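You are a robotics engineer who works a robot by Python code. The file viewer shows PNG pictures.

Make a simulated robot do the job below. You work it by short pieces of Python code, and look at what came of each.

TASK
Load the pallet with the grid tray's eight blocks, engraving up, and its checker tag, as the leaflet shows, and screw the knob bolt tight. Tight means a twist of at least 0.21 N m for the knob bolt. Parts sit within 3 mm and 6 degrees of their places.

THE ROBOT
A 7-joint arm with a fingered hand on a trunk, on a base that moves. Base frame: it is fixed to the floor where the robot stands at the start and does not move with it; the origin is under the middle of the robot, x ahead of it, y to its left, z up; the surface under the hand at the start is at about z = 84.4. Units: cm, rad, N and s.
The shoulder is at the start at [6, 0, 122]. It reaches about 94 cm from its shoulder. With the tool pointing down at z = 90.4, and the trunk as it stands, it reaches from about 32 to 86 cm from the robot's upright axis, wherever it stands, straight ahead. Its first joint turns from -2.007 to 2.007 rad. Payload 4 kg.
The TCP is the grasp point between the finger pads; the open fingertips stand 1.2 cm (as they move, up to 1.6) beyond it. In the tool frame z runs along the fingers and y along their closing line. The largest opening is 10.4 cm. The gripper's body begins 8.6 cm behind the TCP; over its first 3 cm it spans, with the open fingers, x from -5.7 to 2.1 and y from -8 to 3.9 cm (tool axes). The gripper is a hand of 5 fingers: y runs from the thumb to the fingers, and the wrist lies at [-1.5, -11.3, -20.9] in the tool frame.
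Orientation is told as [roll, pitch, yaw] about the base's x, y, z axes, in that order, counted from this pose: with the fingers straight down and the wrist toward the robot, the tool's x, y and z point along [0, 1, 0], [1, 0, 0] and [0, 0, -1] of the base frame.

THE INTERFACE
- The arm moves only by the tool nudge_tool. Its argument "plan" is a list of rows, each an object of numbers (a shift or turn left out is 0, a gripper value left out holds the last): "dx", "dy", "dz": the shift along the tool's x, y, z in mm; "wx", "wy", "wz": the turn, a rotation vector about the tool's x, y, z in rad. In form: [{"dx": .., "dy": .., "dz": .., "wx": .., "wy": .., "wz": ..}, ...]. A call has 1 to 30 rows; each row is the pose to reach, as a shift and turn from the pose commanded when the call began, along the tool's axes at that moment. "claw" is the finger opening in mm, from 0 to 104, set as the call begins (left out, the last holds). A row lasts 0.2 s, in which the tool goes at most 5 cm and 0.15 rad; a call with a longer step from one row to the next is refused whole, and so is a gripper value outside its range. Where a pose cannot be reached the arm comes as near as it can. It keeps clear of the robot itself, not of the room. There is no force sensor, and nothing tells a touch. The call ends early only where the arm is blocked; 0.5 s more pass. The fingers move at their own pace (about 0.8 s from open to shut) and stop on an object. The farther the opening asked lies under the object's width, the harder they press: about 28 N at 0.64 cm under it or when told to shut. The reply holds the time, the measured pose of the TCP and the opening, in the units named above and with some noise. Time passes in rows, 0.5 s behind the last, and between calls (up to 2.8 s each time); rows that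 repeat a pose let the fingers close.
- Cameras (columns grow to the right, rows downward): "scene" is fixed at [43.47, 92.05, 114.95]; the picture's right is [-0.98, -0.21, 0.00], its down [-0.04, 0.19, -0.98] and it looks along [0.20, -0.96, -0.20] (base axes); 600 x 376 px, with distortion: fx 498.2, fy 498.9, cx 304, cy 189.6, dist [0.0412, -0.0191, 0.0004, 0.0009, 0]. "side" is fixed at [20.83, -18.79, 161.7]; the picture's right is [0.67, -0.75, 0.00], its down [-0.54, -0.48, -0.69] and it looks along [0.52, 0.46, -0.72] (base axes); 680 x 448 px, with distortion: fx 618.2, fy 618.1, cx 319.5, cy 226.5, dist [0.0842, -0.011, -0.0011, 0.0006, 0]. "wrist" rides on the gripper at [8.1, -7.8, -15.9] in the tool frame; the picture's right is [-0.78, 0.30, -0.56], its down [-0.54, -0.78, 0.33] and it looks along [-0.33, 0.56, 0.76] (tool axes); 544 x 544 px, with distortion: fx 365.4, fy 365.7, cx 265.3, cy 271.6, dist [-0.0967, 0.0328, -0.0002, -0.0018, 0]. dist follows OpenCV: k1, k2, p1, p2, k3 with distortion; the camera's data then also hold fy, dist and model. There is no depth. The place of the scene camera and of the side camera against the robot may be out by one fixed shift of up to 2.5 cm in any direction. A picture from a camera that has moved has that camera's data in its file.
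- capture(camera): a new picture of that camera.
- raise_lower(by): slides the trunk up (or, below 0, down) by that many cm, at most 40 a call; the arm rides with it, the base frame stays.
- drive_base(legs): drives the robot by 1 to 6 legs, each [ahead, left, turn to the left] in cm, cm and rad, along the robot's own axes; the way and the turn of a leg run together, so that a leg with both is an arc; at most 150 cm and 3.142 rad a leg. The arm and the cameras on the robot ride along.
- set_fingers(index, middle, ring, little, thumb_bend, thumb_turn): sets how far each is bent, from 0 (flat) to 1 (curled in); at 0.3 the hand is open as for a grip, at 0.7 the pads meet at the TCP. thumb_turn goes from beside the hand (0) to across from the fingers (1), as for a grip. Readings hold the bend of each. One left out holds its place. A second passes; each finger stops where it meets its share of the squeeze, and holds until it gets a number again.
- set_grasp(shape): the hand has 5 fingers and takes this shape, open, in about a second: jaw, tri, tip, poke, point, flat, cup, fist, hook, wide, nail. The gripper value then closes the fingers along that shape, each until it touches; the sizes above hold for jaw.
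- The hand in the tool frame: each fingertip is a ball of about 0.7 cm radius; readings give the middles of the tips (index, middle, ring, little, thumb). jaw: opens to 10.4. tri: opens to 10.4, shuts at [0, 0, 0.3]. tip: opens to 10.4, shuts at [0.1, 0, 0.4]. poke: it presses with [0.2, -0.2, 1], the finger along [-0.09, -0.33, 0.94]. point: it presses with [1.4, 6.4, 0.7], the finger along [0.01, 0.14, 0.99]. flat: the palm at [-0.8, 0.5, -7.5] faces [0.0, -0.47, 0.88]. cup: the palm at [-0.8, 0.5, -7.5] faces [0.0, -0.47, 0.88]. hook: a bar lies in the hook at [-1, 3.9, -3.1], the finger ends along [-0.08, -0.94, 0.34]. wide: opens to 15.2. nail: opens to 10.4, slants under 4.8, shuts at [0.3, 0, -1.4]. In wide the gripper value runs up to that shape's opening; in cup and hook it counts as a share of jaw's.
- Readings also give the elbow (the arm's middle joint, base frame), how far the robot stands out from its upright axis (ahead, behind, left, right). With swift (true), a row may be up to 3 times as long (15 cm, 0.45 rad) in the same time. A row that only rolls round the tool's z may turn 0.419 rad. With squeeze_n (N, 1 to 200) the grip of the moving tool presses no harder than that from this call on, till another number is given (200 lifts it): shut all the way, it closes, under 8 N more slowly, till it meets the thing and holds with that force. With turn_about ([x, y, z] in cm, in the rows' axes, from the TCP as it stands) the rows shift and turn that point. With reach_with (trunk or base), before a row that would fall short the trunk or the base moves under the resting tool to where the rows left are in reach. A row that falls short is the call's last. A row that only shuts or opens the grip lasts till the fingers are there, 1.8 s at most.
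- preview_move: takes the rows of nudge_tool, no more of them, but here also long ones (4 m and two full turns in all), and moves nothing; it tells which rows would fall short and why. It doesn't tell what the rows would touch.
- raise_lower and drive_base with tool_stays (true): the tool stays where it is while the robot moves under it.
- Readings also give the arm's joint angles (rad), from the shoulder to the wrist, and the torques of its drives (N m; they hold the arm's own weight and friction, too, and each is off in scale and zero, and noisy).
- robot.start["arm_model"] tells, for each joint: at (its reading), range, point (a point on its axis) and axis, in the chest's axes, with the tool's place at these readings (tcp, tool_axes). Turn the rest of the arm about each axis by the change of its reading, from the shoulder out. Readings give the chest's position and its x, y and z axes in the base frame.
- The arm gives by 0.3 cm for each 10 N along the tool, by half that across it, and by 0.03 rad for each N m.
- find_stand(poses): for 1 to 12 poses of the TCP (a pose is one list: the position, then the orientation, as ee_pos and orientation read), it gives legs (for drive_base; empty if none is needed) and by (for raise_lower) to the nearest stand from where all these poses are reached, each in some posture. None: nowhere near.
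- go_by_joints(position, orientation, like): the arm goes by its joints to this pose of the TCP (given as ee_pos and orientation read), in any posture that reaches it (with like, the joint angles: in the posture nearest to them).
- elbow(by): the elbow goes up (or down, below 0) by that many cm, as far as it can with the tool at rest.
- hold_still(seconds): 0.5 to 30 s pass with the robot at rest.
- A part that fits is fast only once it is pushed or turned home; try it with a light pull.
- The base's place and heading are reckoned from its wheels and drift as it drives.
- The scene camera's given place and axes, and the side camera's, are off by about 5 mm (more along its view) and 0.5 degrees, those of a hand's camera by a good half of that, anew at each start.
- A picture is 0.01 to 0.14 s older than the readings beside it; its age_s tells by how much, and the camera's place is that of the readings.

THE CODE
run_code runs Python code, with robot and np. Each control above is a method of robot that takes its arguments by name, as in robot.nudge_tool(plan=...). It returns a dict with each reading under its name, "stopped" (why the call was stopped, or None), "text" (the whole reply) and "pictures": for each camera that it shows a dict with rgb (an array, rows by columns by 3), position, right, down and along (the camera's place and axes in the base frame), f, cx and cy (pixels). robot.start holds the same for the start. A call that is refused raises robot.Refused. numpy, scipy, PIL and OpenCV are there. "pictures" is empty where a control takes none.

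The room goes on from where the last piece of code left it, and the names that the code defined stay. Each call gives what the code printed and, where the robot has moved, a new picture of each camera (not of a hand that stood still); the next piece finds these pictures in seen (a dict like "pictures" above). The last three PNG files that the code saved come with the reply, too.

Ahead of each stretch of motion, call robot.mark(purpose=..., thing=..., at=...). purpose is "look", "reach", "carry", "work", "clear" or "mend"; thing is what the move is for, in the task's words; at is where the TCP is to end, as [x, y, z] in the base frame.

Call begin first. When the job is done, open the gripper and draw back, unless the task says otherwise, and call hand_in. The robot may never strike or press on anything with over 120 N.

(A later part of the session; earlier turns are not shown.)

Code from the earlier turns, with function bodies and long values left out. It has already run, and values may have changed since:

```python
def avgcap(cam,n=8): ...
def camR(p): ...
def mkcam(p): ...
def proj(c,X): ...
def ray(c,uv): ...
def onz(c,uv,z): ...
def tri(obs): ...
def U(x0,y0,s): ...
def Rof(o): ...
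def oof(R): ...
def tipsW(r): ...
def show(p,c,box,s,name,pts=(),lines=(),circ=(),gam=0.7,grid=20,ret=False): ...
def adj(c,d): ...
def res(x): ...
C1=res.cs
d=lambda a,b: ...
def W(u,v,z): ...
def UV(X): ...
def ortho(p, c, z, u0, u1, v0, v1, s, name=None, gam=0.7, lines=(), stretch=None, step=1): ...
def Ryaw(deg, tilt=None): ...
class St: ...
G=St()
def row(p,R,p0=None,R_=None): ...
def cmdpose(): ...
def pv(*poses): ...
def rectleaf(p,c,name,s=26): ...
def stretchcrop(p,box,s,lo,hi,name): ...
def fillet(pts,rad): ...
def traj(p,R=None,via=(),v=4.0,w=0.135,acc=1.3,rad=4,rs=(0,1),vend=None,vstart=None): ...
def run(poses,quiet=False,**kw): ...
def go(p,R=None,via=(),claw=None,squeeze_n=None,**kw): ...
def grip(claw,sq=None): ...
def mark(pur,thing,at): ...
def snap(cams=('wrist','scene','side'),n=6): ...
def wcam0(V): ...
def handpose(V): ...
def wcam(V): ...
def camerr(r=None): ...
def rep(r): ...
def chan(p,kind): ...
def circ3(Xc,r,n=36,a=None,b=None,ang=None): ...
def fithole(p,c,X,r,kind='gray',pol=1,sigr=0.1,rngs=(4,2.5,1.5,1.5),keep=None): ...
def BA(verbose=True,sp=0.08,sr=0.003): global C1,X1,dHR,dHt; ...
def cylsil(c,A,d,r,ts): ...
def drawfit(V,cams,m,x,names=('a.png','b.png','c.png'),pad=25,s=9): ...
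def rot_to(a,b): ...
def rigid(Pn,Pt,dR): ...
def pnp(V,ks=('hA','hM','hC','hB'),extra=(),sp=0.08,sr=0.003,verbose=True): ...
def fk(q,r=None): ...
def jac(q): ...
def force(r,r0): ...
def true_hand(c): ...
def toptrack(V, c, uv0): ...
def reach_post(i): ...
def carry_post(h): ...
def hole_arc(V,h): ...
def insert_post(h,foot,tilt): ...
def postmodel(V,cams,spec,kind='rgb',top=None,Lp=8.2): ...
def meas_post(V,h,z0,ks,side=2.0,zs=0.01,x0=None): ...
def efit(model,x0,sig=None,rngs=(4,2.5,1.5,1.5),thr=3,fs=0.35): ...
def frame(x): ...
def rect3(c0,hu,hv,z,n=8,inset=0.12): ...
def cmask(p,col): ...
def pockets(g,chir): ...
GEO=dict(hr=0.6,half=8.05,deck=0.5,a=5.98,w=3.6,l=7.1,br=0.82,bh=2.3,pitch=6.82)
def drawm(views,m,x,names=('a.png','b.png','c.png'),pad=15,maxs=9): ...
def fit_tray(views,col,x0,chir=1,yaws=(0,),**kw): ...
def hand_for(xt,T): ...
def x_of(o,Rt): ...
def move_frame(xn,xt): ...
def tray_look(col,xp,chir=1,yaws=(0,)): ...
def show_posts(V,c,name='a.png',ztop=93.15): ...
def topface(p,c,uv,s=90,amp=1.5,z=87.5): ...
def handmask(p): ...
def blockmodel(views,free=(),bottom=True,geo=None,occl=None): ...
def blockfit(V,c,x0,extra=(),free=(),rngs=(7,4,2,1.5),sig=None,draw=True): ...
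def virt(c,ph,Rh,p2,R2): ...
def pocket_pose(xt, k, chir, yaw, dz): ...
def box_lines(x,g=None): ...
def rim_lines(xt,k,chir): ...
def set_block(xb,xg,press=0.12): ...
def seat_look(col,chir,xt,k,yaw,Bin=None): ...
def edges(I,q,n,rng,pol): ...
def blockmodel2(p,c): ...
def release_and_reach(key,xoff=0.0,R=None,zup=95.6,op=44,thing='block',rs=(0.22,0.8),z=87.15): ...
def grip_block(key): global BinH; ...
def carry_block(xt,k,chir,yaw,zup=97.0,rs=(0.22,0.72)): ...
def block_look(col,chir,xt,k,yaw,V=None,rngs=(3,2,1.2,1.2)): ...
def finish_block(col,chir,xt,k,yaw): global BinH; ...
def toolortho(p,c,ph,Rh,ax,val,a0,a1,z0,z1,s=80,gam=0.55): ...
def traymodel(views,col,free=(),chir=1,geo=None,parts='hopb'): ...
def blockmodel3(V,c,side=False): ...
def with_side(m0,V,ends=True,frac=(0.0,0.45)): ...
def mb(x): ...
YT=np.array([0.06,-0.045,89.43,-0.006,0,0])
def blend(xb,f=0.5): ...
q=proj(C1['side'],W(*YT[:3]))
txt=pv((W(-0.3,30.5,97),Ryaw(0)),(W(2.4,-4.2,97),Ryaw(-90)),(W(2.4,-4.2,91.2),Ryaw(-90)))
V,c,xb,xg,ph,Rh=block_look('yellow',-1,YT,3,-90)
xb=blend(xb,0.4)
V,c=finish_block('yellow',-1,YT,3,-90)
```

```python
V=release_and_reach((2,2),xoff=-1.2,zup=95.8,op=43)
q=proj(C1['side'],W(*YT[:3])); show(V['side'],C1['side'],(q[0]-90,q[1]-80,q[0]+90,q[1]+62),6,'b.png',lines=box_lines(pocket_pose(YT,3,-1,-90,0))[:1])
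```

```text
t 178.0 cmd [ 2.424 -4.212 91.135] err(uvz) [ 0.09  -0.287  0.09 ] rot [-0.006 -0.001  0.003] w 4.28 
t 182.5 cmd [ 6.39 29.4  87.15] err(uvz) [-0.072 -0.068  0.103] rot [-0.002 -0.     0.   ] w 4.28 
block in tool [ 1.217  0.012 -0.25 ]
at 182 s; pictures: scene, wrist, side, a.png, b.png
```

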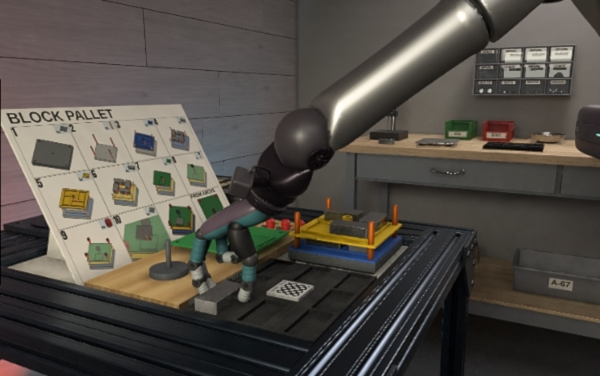

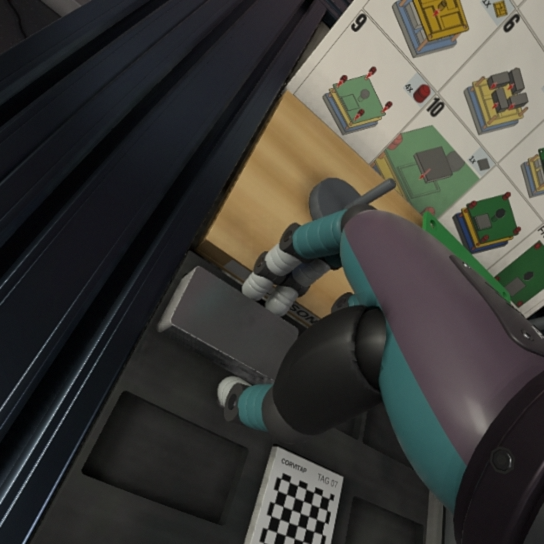

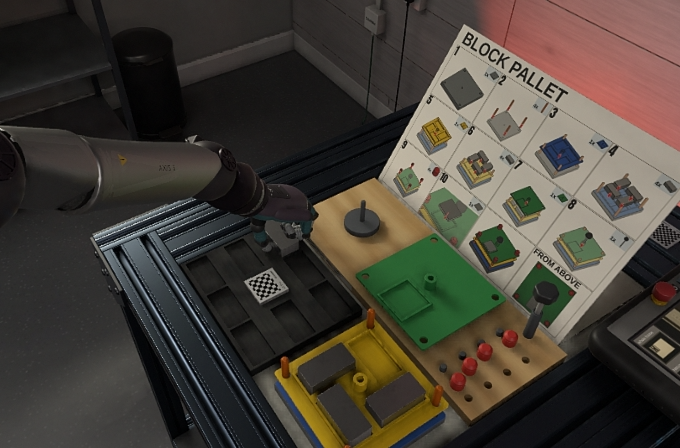

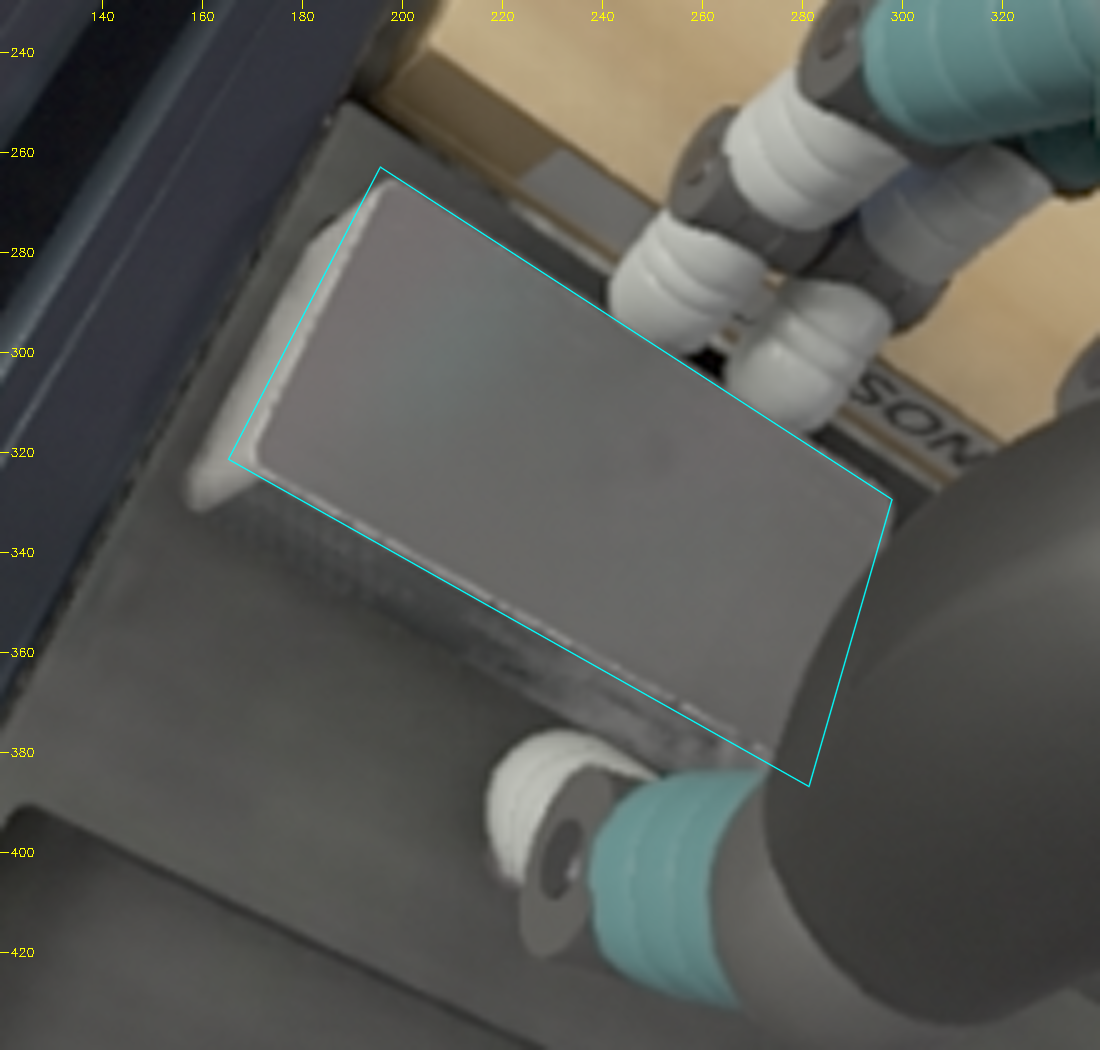

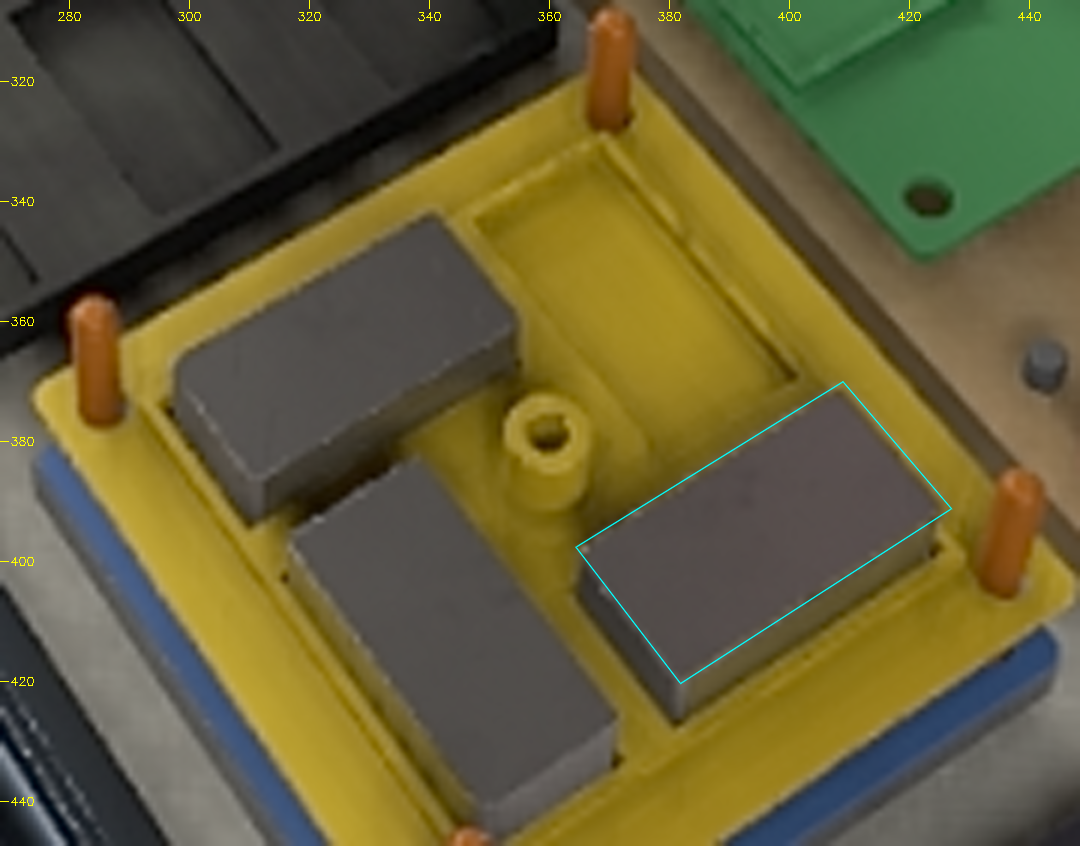

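```python
PK=[2]
grip_block((2,2))
carry_block(YT,2,-1,0,zup=97.3)
V,c,xb,xg,ph,Rh=block_look('yellow',-1,YT,2,0)
```

```text
t 183.3 cmd [ 6.39 29.4  87.15] err(uvz) [-0.089 -0.097  0.122] rot [-0.002  0.001 -0.   ] w 3.01 
[[0.94, 2.14, 0.36], [-0.8, 2.21, 0.41], [-2.46, -0.73, -5.49], [-3.66, -0.77, -6.19], [-0.03, -2.4, 0.29]]
in grid [ 6.271 30.504 87.499 -0.006  0.004  0.   ] (0.18, 42, 64)
BinH [ 1.2   -0.031 -0.23 ]
t 187.0 cmd [ 4.26   1.219 92.283] err(uvz) [ 0.154 -0.05   0.264] rot [ 0.001 -0.004  0.002] w 2.72 
[[0.76, 2.16, 0.39], [-0.75, 2.03, 0.33], [-2.45, -0.46, -6.52], [-3.69, -0.43, -6.93], [-0.07, -2.2, 0.34]]
tray seen [ 0.125  0.004 89.591 -0.006 -0.003  0.   ] (0.24, 50, 112)
pred-goal [ 0.095 -0.021  0.993  0.002 -0.001 -0.002]
fit-goal  [ 0.076 -0.023  0.978 -0.     0.003  0.047] (0.11, 54, 96)
bottom off [ 0.07  -0.126]
at 187 s; pictures: scene, wrist, side, c.png, a.png, b.png
```

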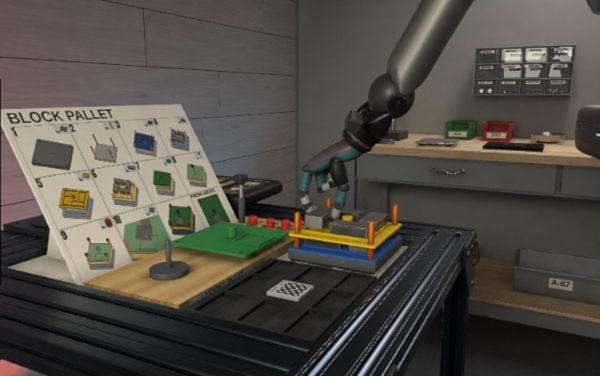

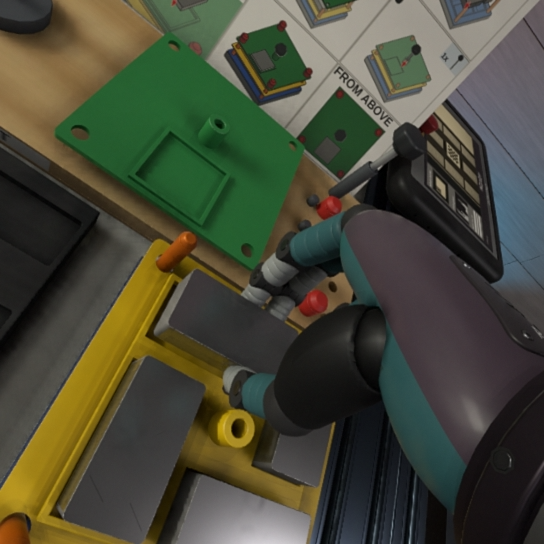

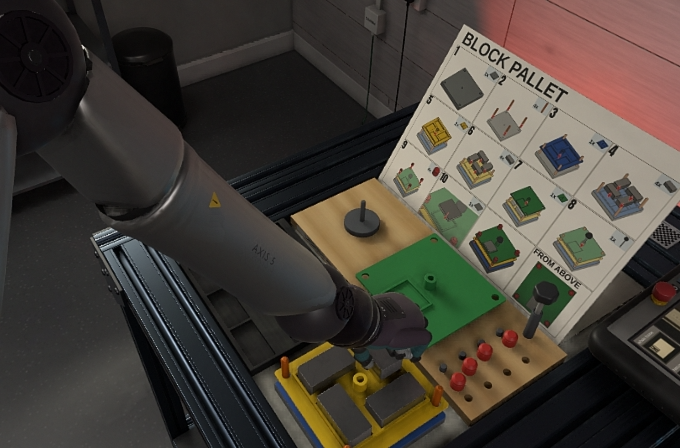

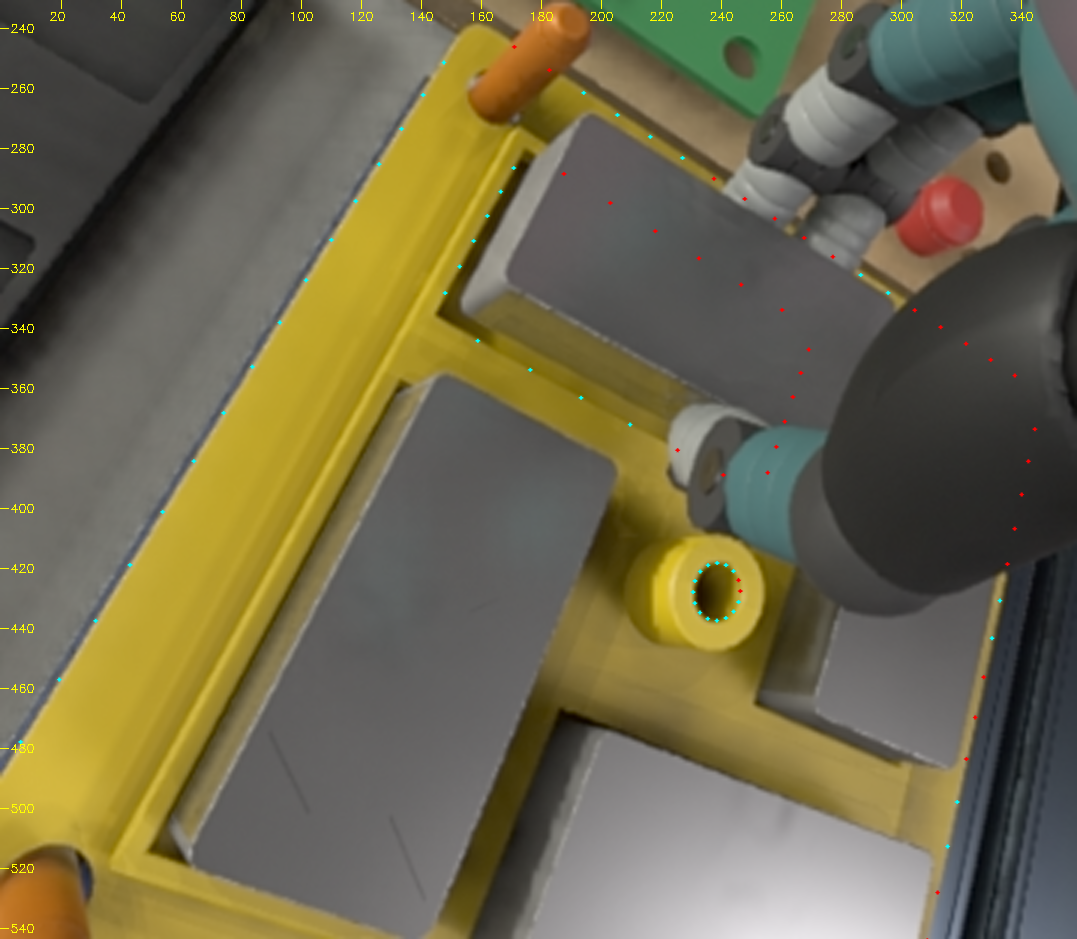

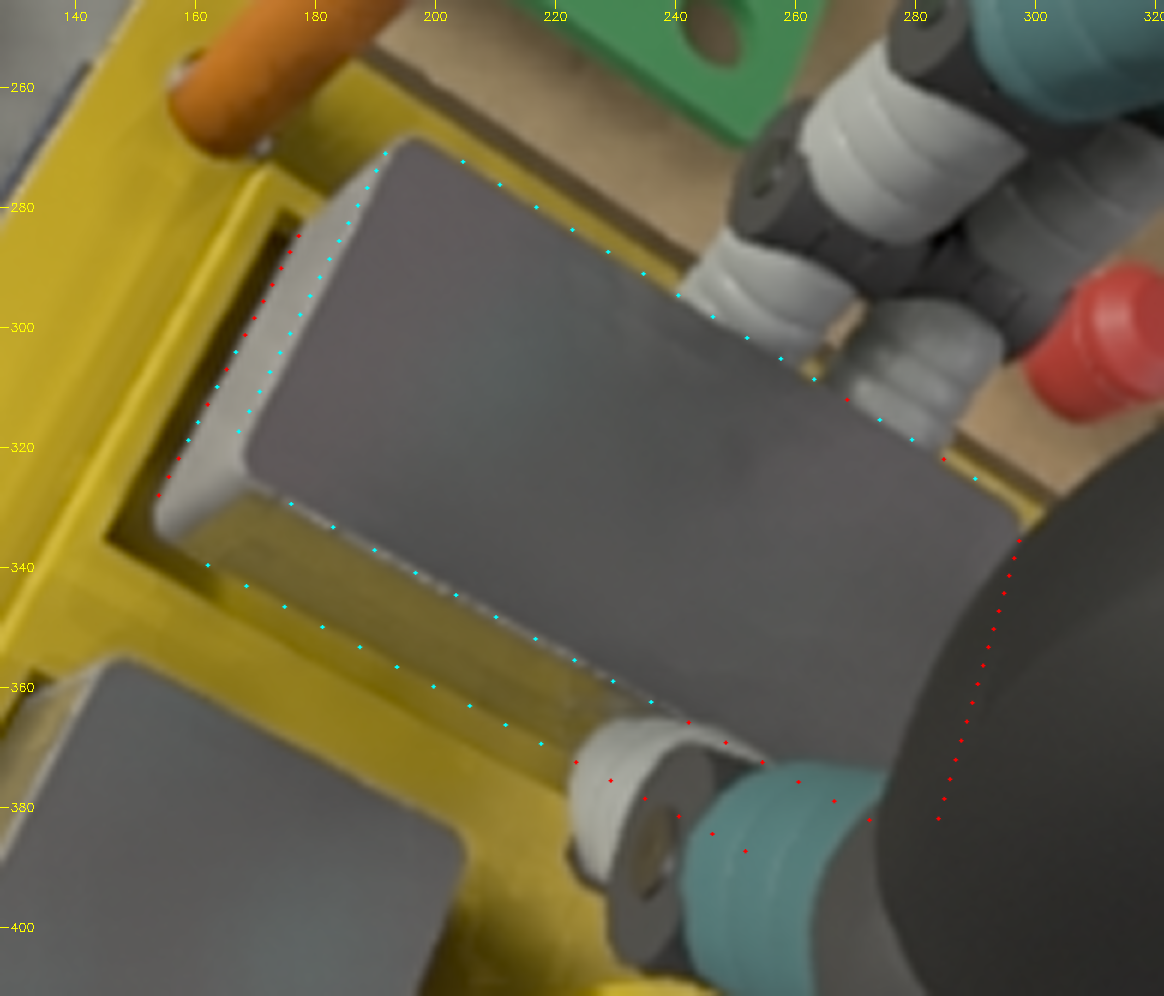

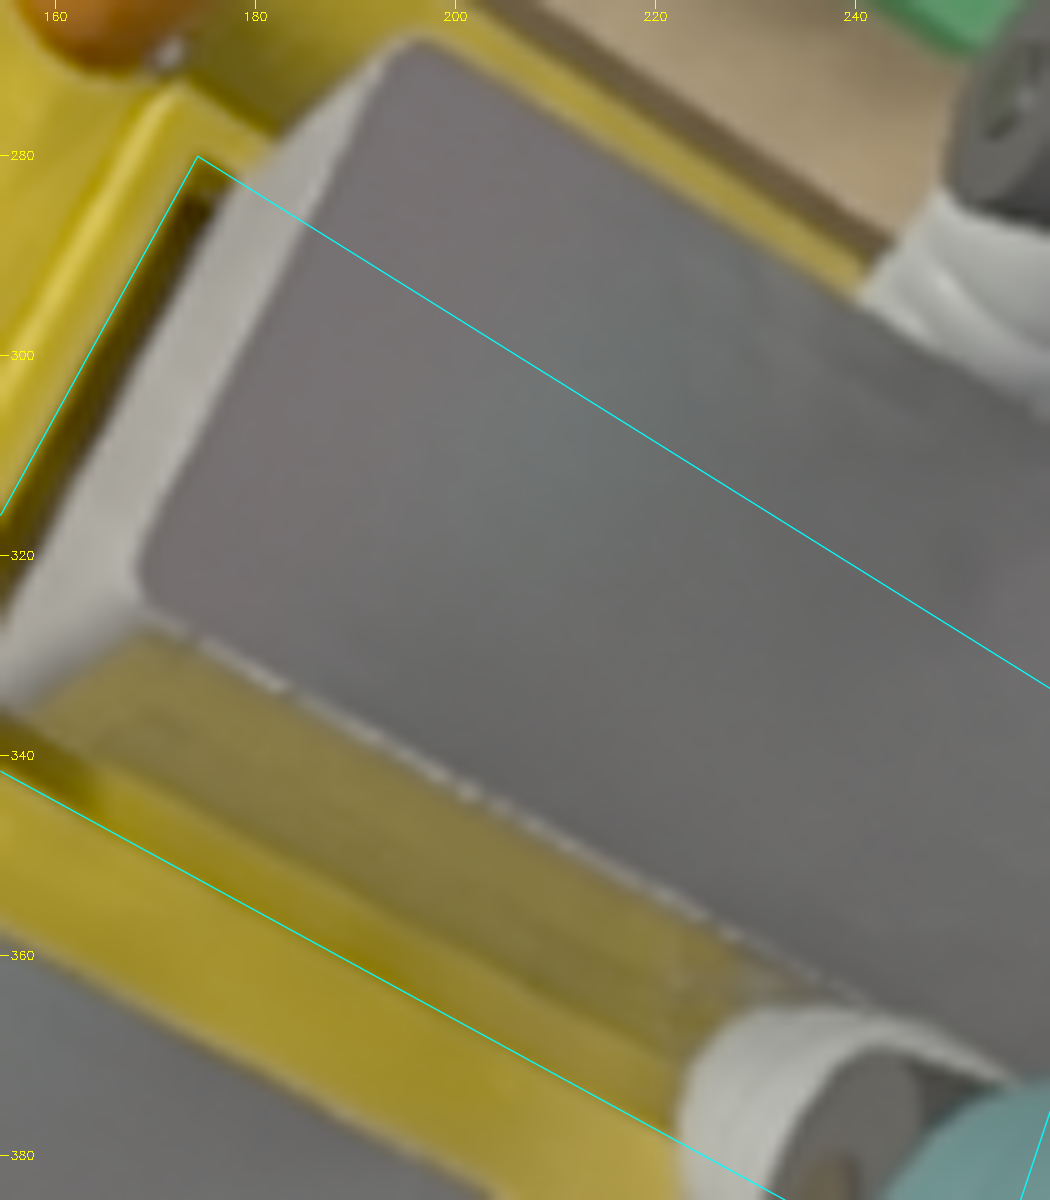

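```python
xb=blend(xb,0.55); print(xb-xg)
V,c=finish_block('yellow',-1,YT,2,0)
```

```text
[ 0.073 -0.069  0.98  -0.     0.001  0.026]
t 188.4 cmd [ 4.188  1.297 91.156] err(uvz) [ 0.065 -0.083  0.125] rot [ 0.001 -0.006  0.001] w 2.68 
F [ 1.178 -0.269 -1.834] [[0.83, 2.14, 0.45], [-0.8, 2.07, 0.38], [-2.45, -0.46, -6.52], [-3.69, -0.43, -6.93], [-0.07, -2.2, 0.34]]
tray seen [ 0.033 -0.023 89.49  -0.003 -0.004 -0.001] (0.11, 51, 112)
pred-goal [ 0.01  -0.011 -0.161 -0.004 -0.001  0.   ]
at 188 s; pictures: scene, wrist, side, a.png, b.png
```

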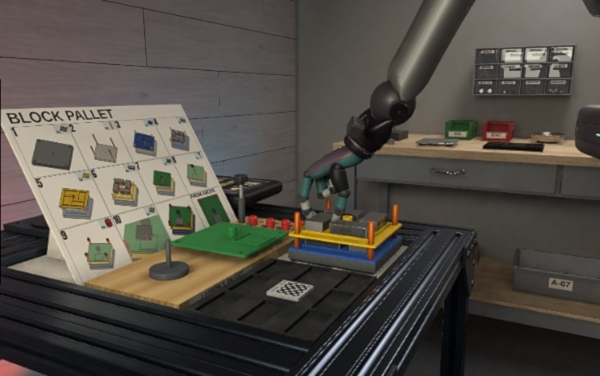

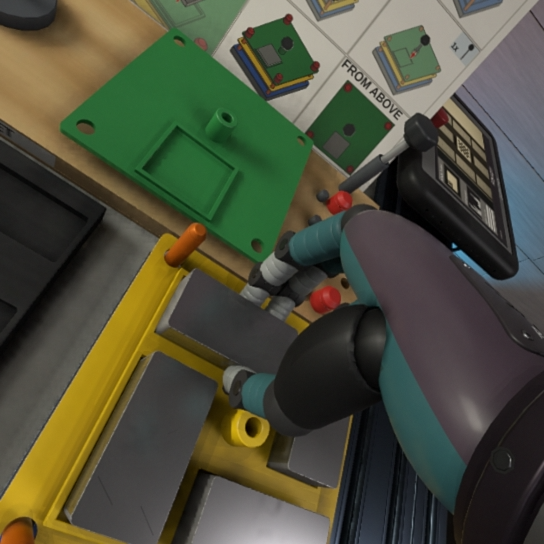

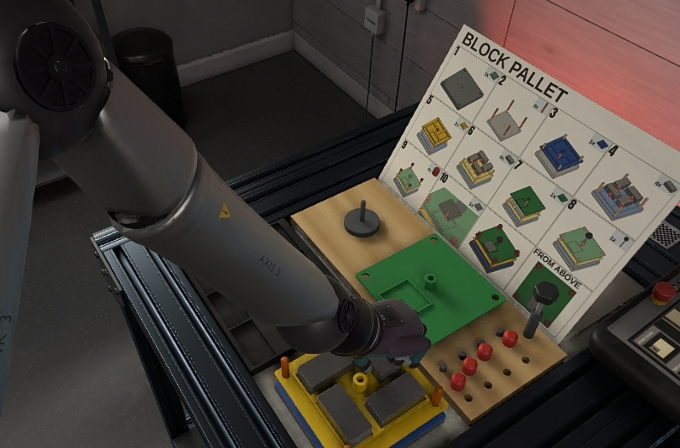

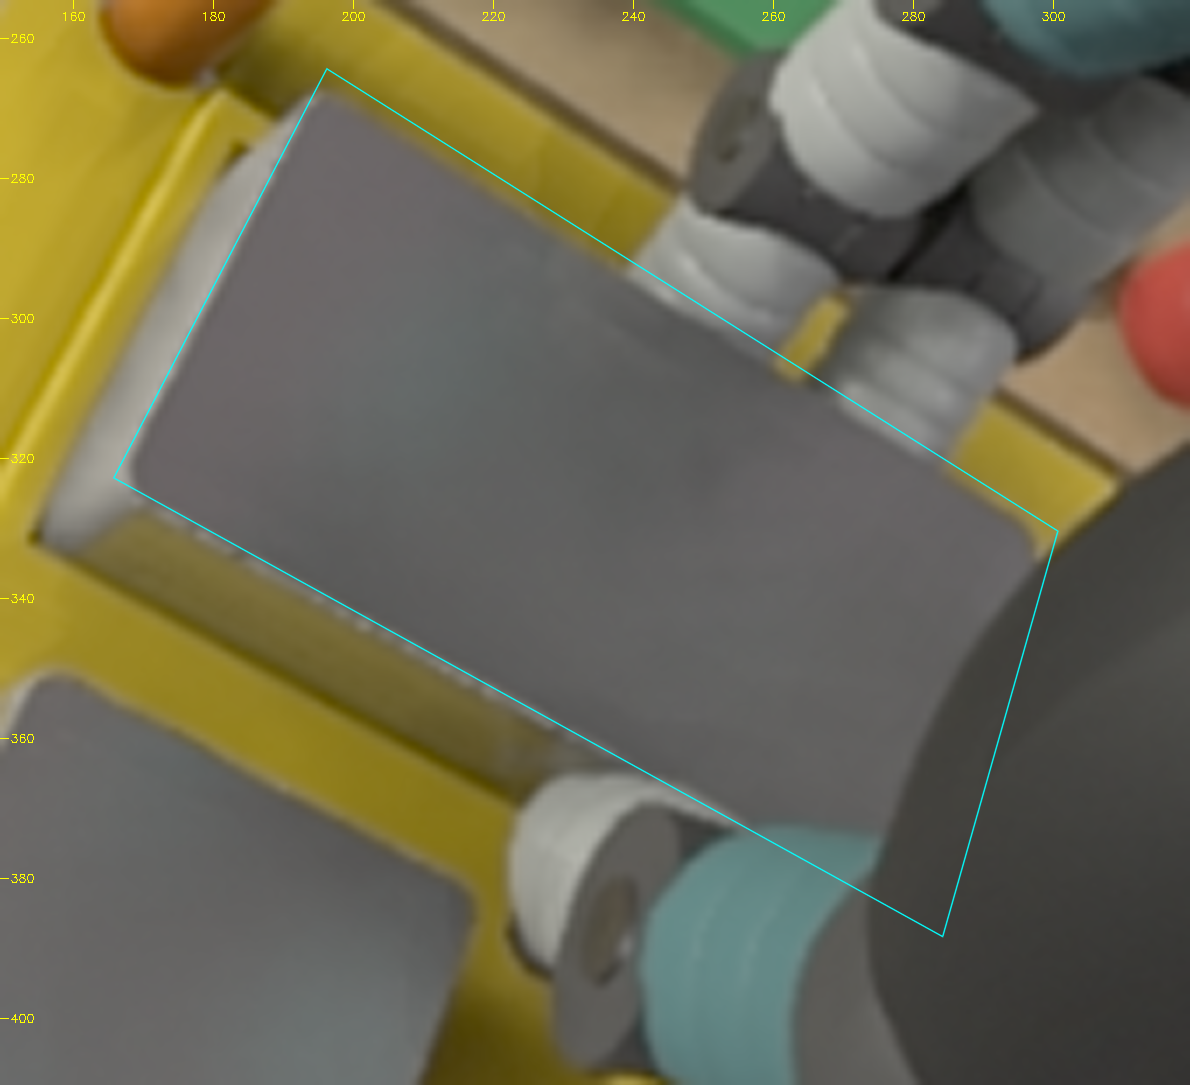

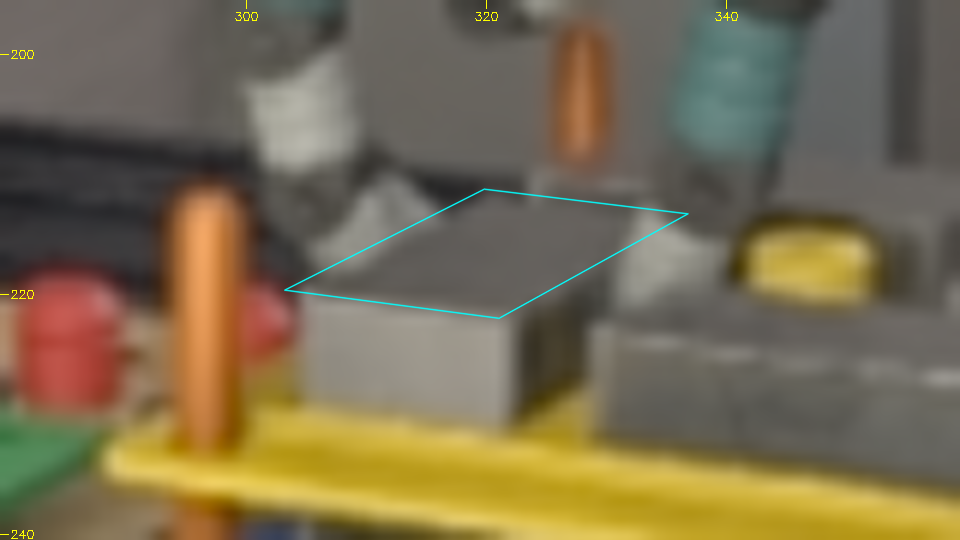

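```python
c=wcam(V)
GG=dict(GEO); GG.update(fu=-4.65,fv=0.0,fh=2.6,fz=0.3,bh=2.0)
Vg=V
m=traymodel([(V['wrist'],c,0)],'green',geo=GG,parts='hob',free=('bh',))
xw=efit(m,[19.5,8.7,87.5,0,0,0,2.0],sig=[.3,.3,.3,.1,.01,.01,.3],rngs=(8,5,3,2,1.5),thr=1.5); print(xw,efit.info)
m=traymodel([(V['side'],C1['side'],1),(V['scene'],C1['scene'],2)],'green',geo=GG,parts='hob',free=('bh',))
xs=efit(m,xw,sig=[.3,.3,.3,.1,.01,.01,.3],rngs=(4,3,2,1.5),thr=1.5); print(xs,efit.info)
show(V['wrist'],c,(50,20,330,280),4,'a.png',gam=0.6)
show(V['side'],C1['side'],(350,225,515,355),7,'b.png',gam=0.6)
q=proj(C1['scene'],W(19.5,8.7,87.5)); show(V['scene'],C1['scene'],(q[0]-65,q[1]-25,q[0]+65,q[1]+25),9,'c.png',gam=0.6)
```

```text
[19.385  8.577 87.68  -0.005 -0.004  0.001  1.967] (0.1, 158, 168)
[19.505  8.656 87.502 -0.005 -0.001  0.003  1.922] (0.17, 177, 208)
at 188 s; pictures: a.png, b.png, c.png
```

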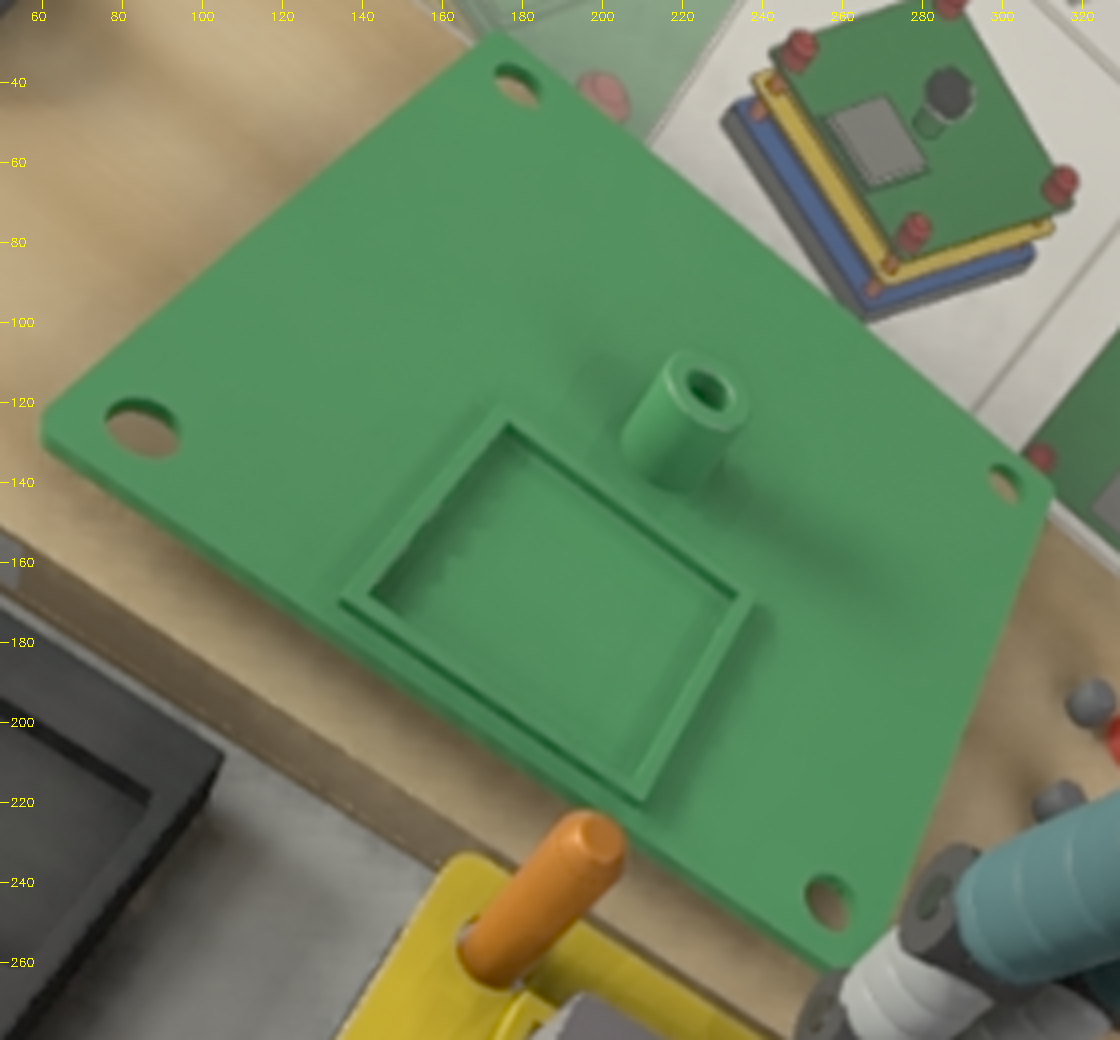

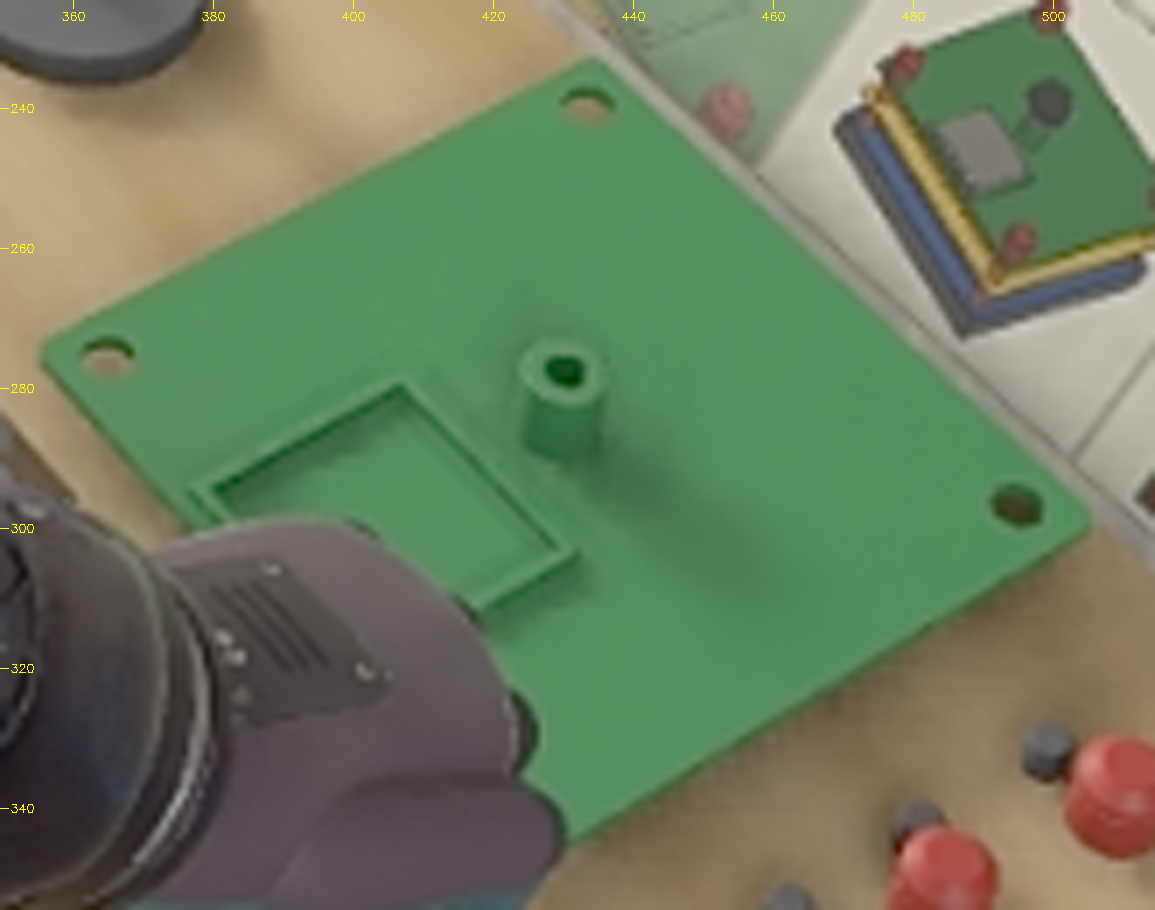

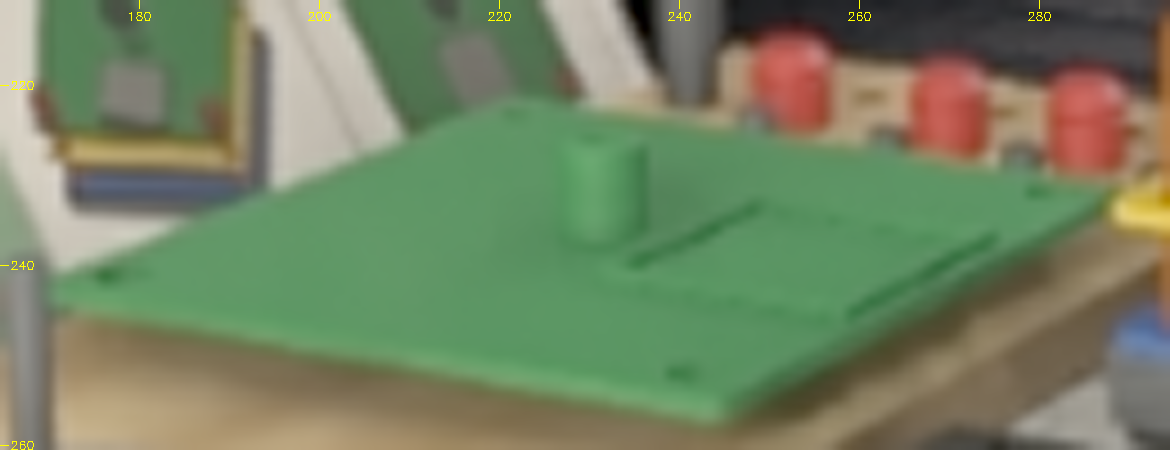

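```python
GG['bh']=1.97
p=W(19.48+0.05,8.65+0.06,89.15)
mark('clear','block',np.r_[G.p[:2],95.8]); grip(41)
mark('reach','green lid',p)
r0=G.r
r=go(p,Ryaw(0),via=[np.r_[G.p[:2],96.6],np.r_[p[:2],96.6]],rad=2.5,rs=(0.25,0.8))
V=snap(n=8); c=wcam(V); ph,Rh=handpose(V)
xl=fit_tray([(V['wrist'],c,0)],'green',[19.48,8.65,87.52,-0.005,0,0],geo=GG,parts='hob'); o,Rt=frame(xl); print('lid in tool',Rh.T@(o-ph))
q=proj(C1['side'],W(*YT[:3])); show(V['side'],C1['side'],(q[0]-90,q[1]-80,q[0]+90,q[1]+62),6,'b.png',lines=[box_lines(pocket_pose(YT,k,-1,90*(k%2),0))[0] for k in range(4)])
q=proj(C1['scene'],W(0,0,91)); show(V['scene'],C1['scene'],(q[0]-65,q[1]-35,q[0]+65,q[1]+50),9,'c.png',gam=0.6)
```

```text
t 189.8 cmd [ 4.188  1.297 91.156] err(uvz) [ 0.094 -0.089  0.107] rot [ 0.002 -0.005  0.   ] w 3.93 
t 192.7 cmd [19.53  8.71 89.15] err(uvz) [ 0.008 -0.     0.069] rot [ 0.003 -0.003  0.001] w 4.15 
tray [19.351  8.59  87.622 -0.005 -0.004 -0.   ] (0.13, 125, 168)
lid in tool [-0.125 -0.191  1.596]
at 193 s; pictures: scene, wrist, side, a.png, b.png, c.png
```

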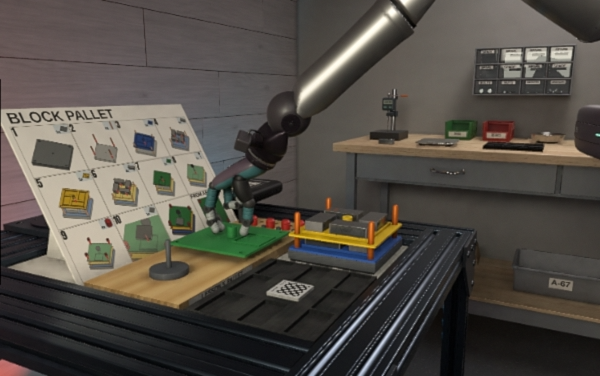

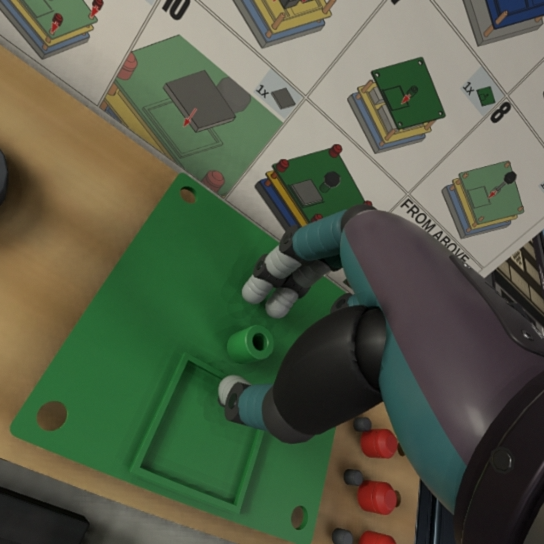

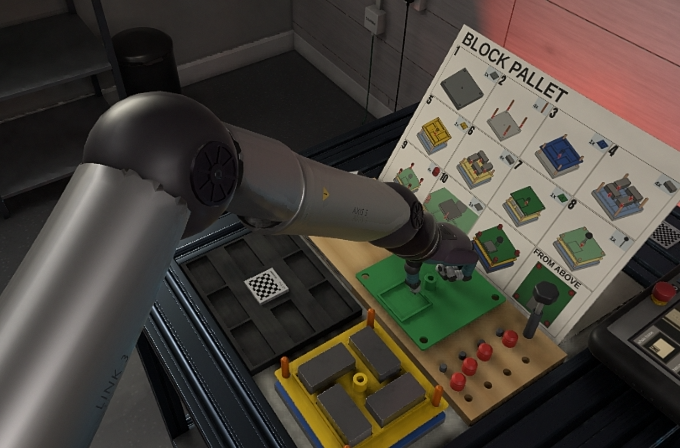

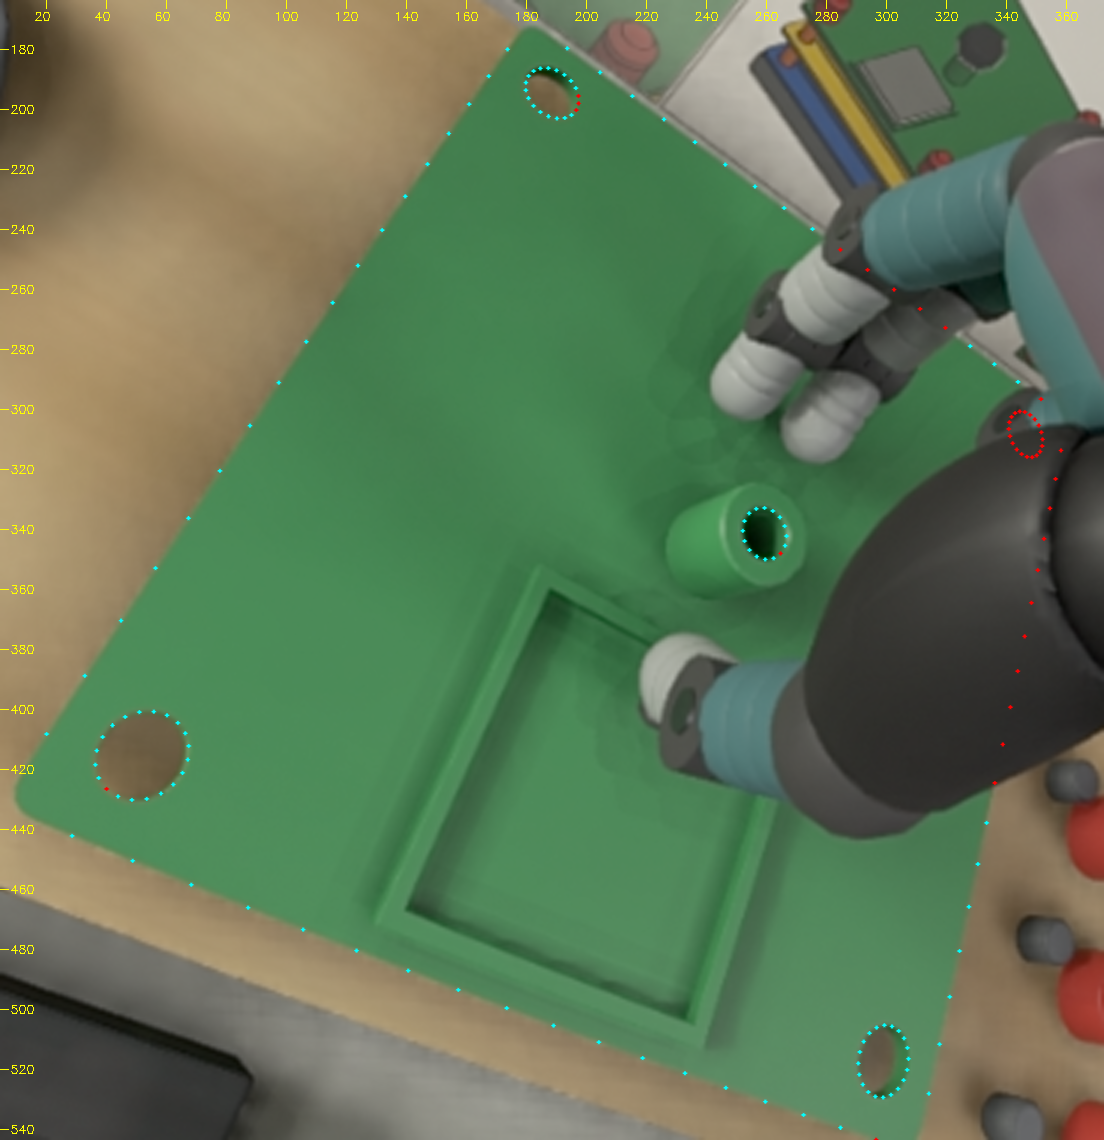

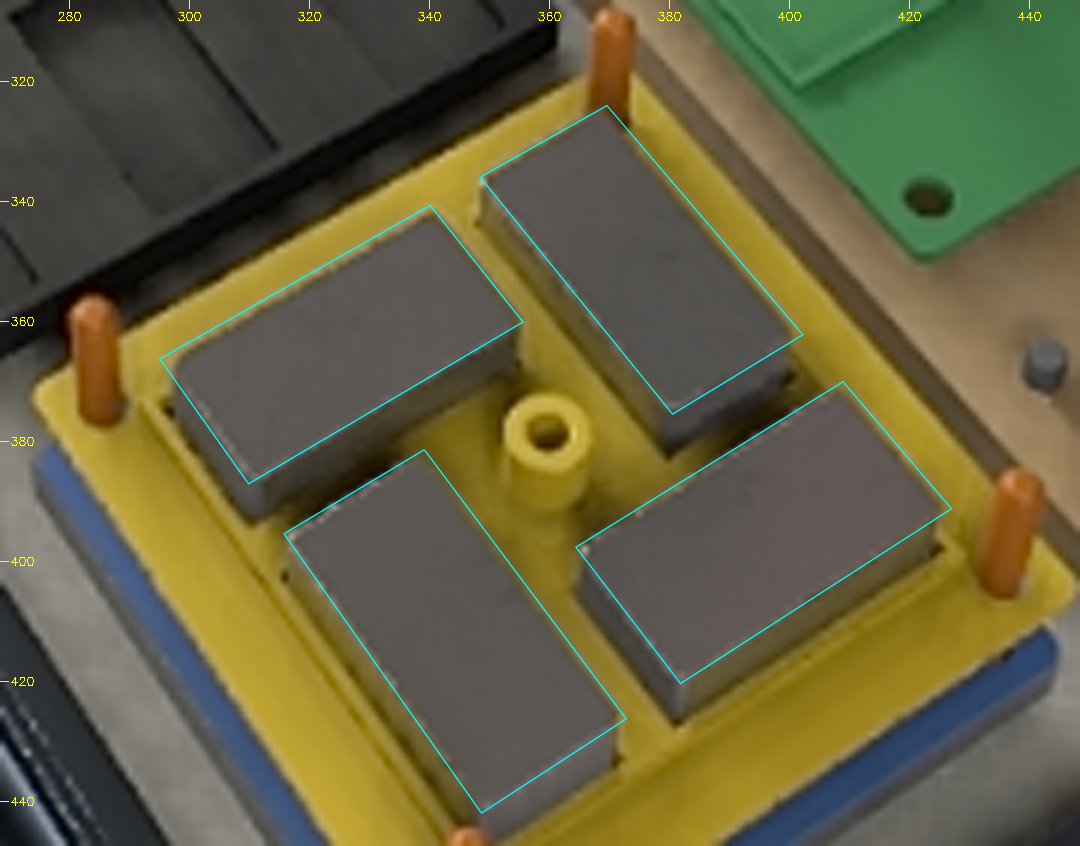

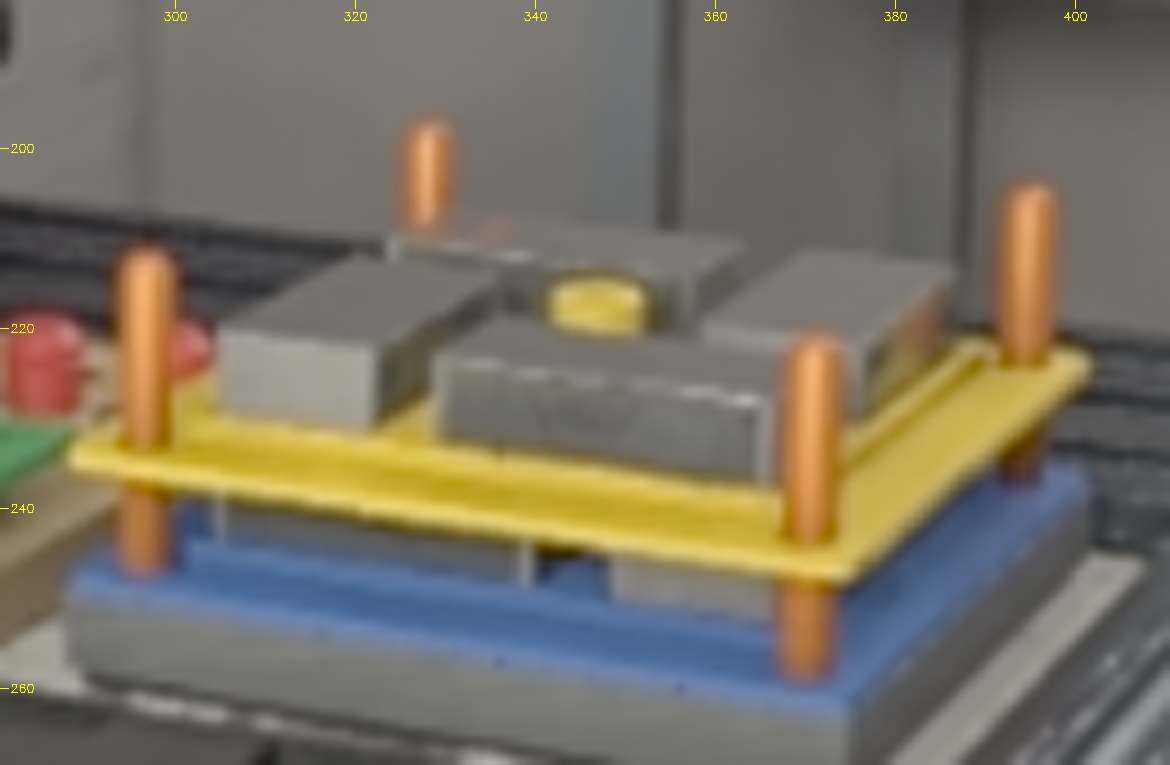

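```python
GG.update(fu=-4.65,fv=0.0,fh=2.6,fz=0.35)
m=traymodel([(V['wrist'],c,0)],'green',geo=GG,parts='hobf',free=('fu','fv','fh','fz'))
xf=efit(m,np.r_[xl,-4.65,0,2.6,0.35],sig=[.3,.3,.3,.1,.01,.01,.3,.3,.3,.1],rngs=(4,3,2,1.5),thr=1.5); print(xf,efit.info); drawm([(V['wrist'],c,0)],m,xf,names=('c.png',))
r=grip(0,16); print(r['fingertips'])
V=snap(('wrist',)); c=wcam(V); ph,Rh=handpose(V)
xg_=fit_tray([(V['wrist'],c,0)],'green',xl,geo=GG,parts='hob',yaws=(0,0.1,-0.1))
o,Rt=frame(xg_); TinH=(Rh.T@(o-ph),Rh.T@Rt); print(TinH[0])
```

```text
[19.351  8.59  87.622 -0.005 -0.003 -0.    -4.72   0.029  2.596  0.347] (0.12, 149, 200)
t 194.5 cmd [19.53  8.71 89.15] err(uvz) [-0.018 -0.014  0.053] rot [ 0.003 -0.004  0.001] w 0.91 
[[0.86, 0.88, 0.38], [-0.83, 0.98, 0.32], [-2.48, -0.77, -5.9], [-3.67, -0.79, -6.47], [0.02, -1.51, 0.3]]
tray [19.311  8.61  87.633 -0.005 -0.005  0.001] (0.1, 125, 168)
[-0.091 -0.205  1.569]
at 195 s; pictures: scene, wrist, side, c.png, a.png
```

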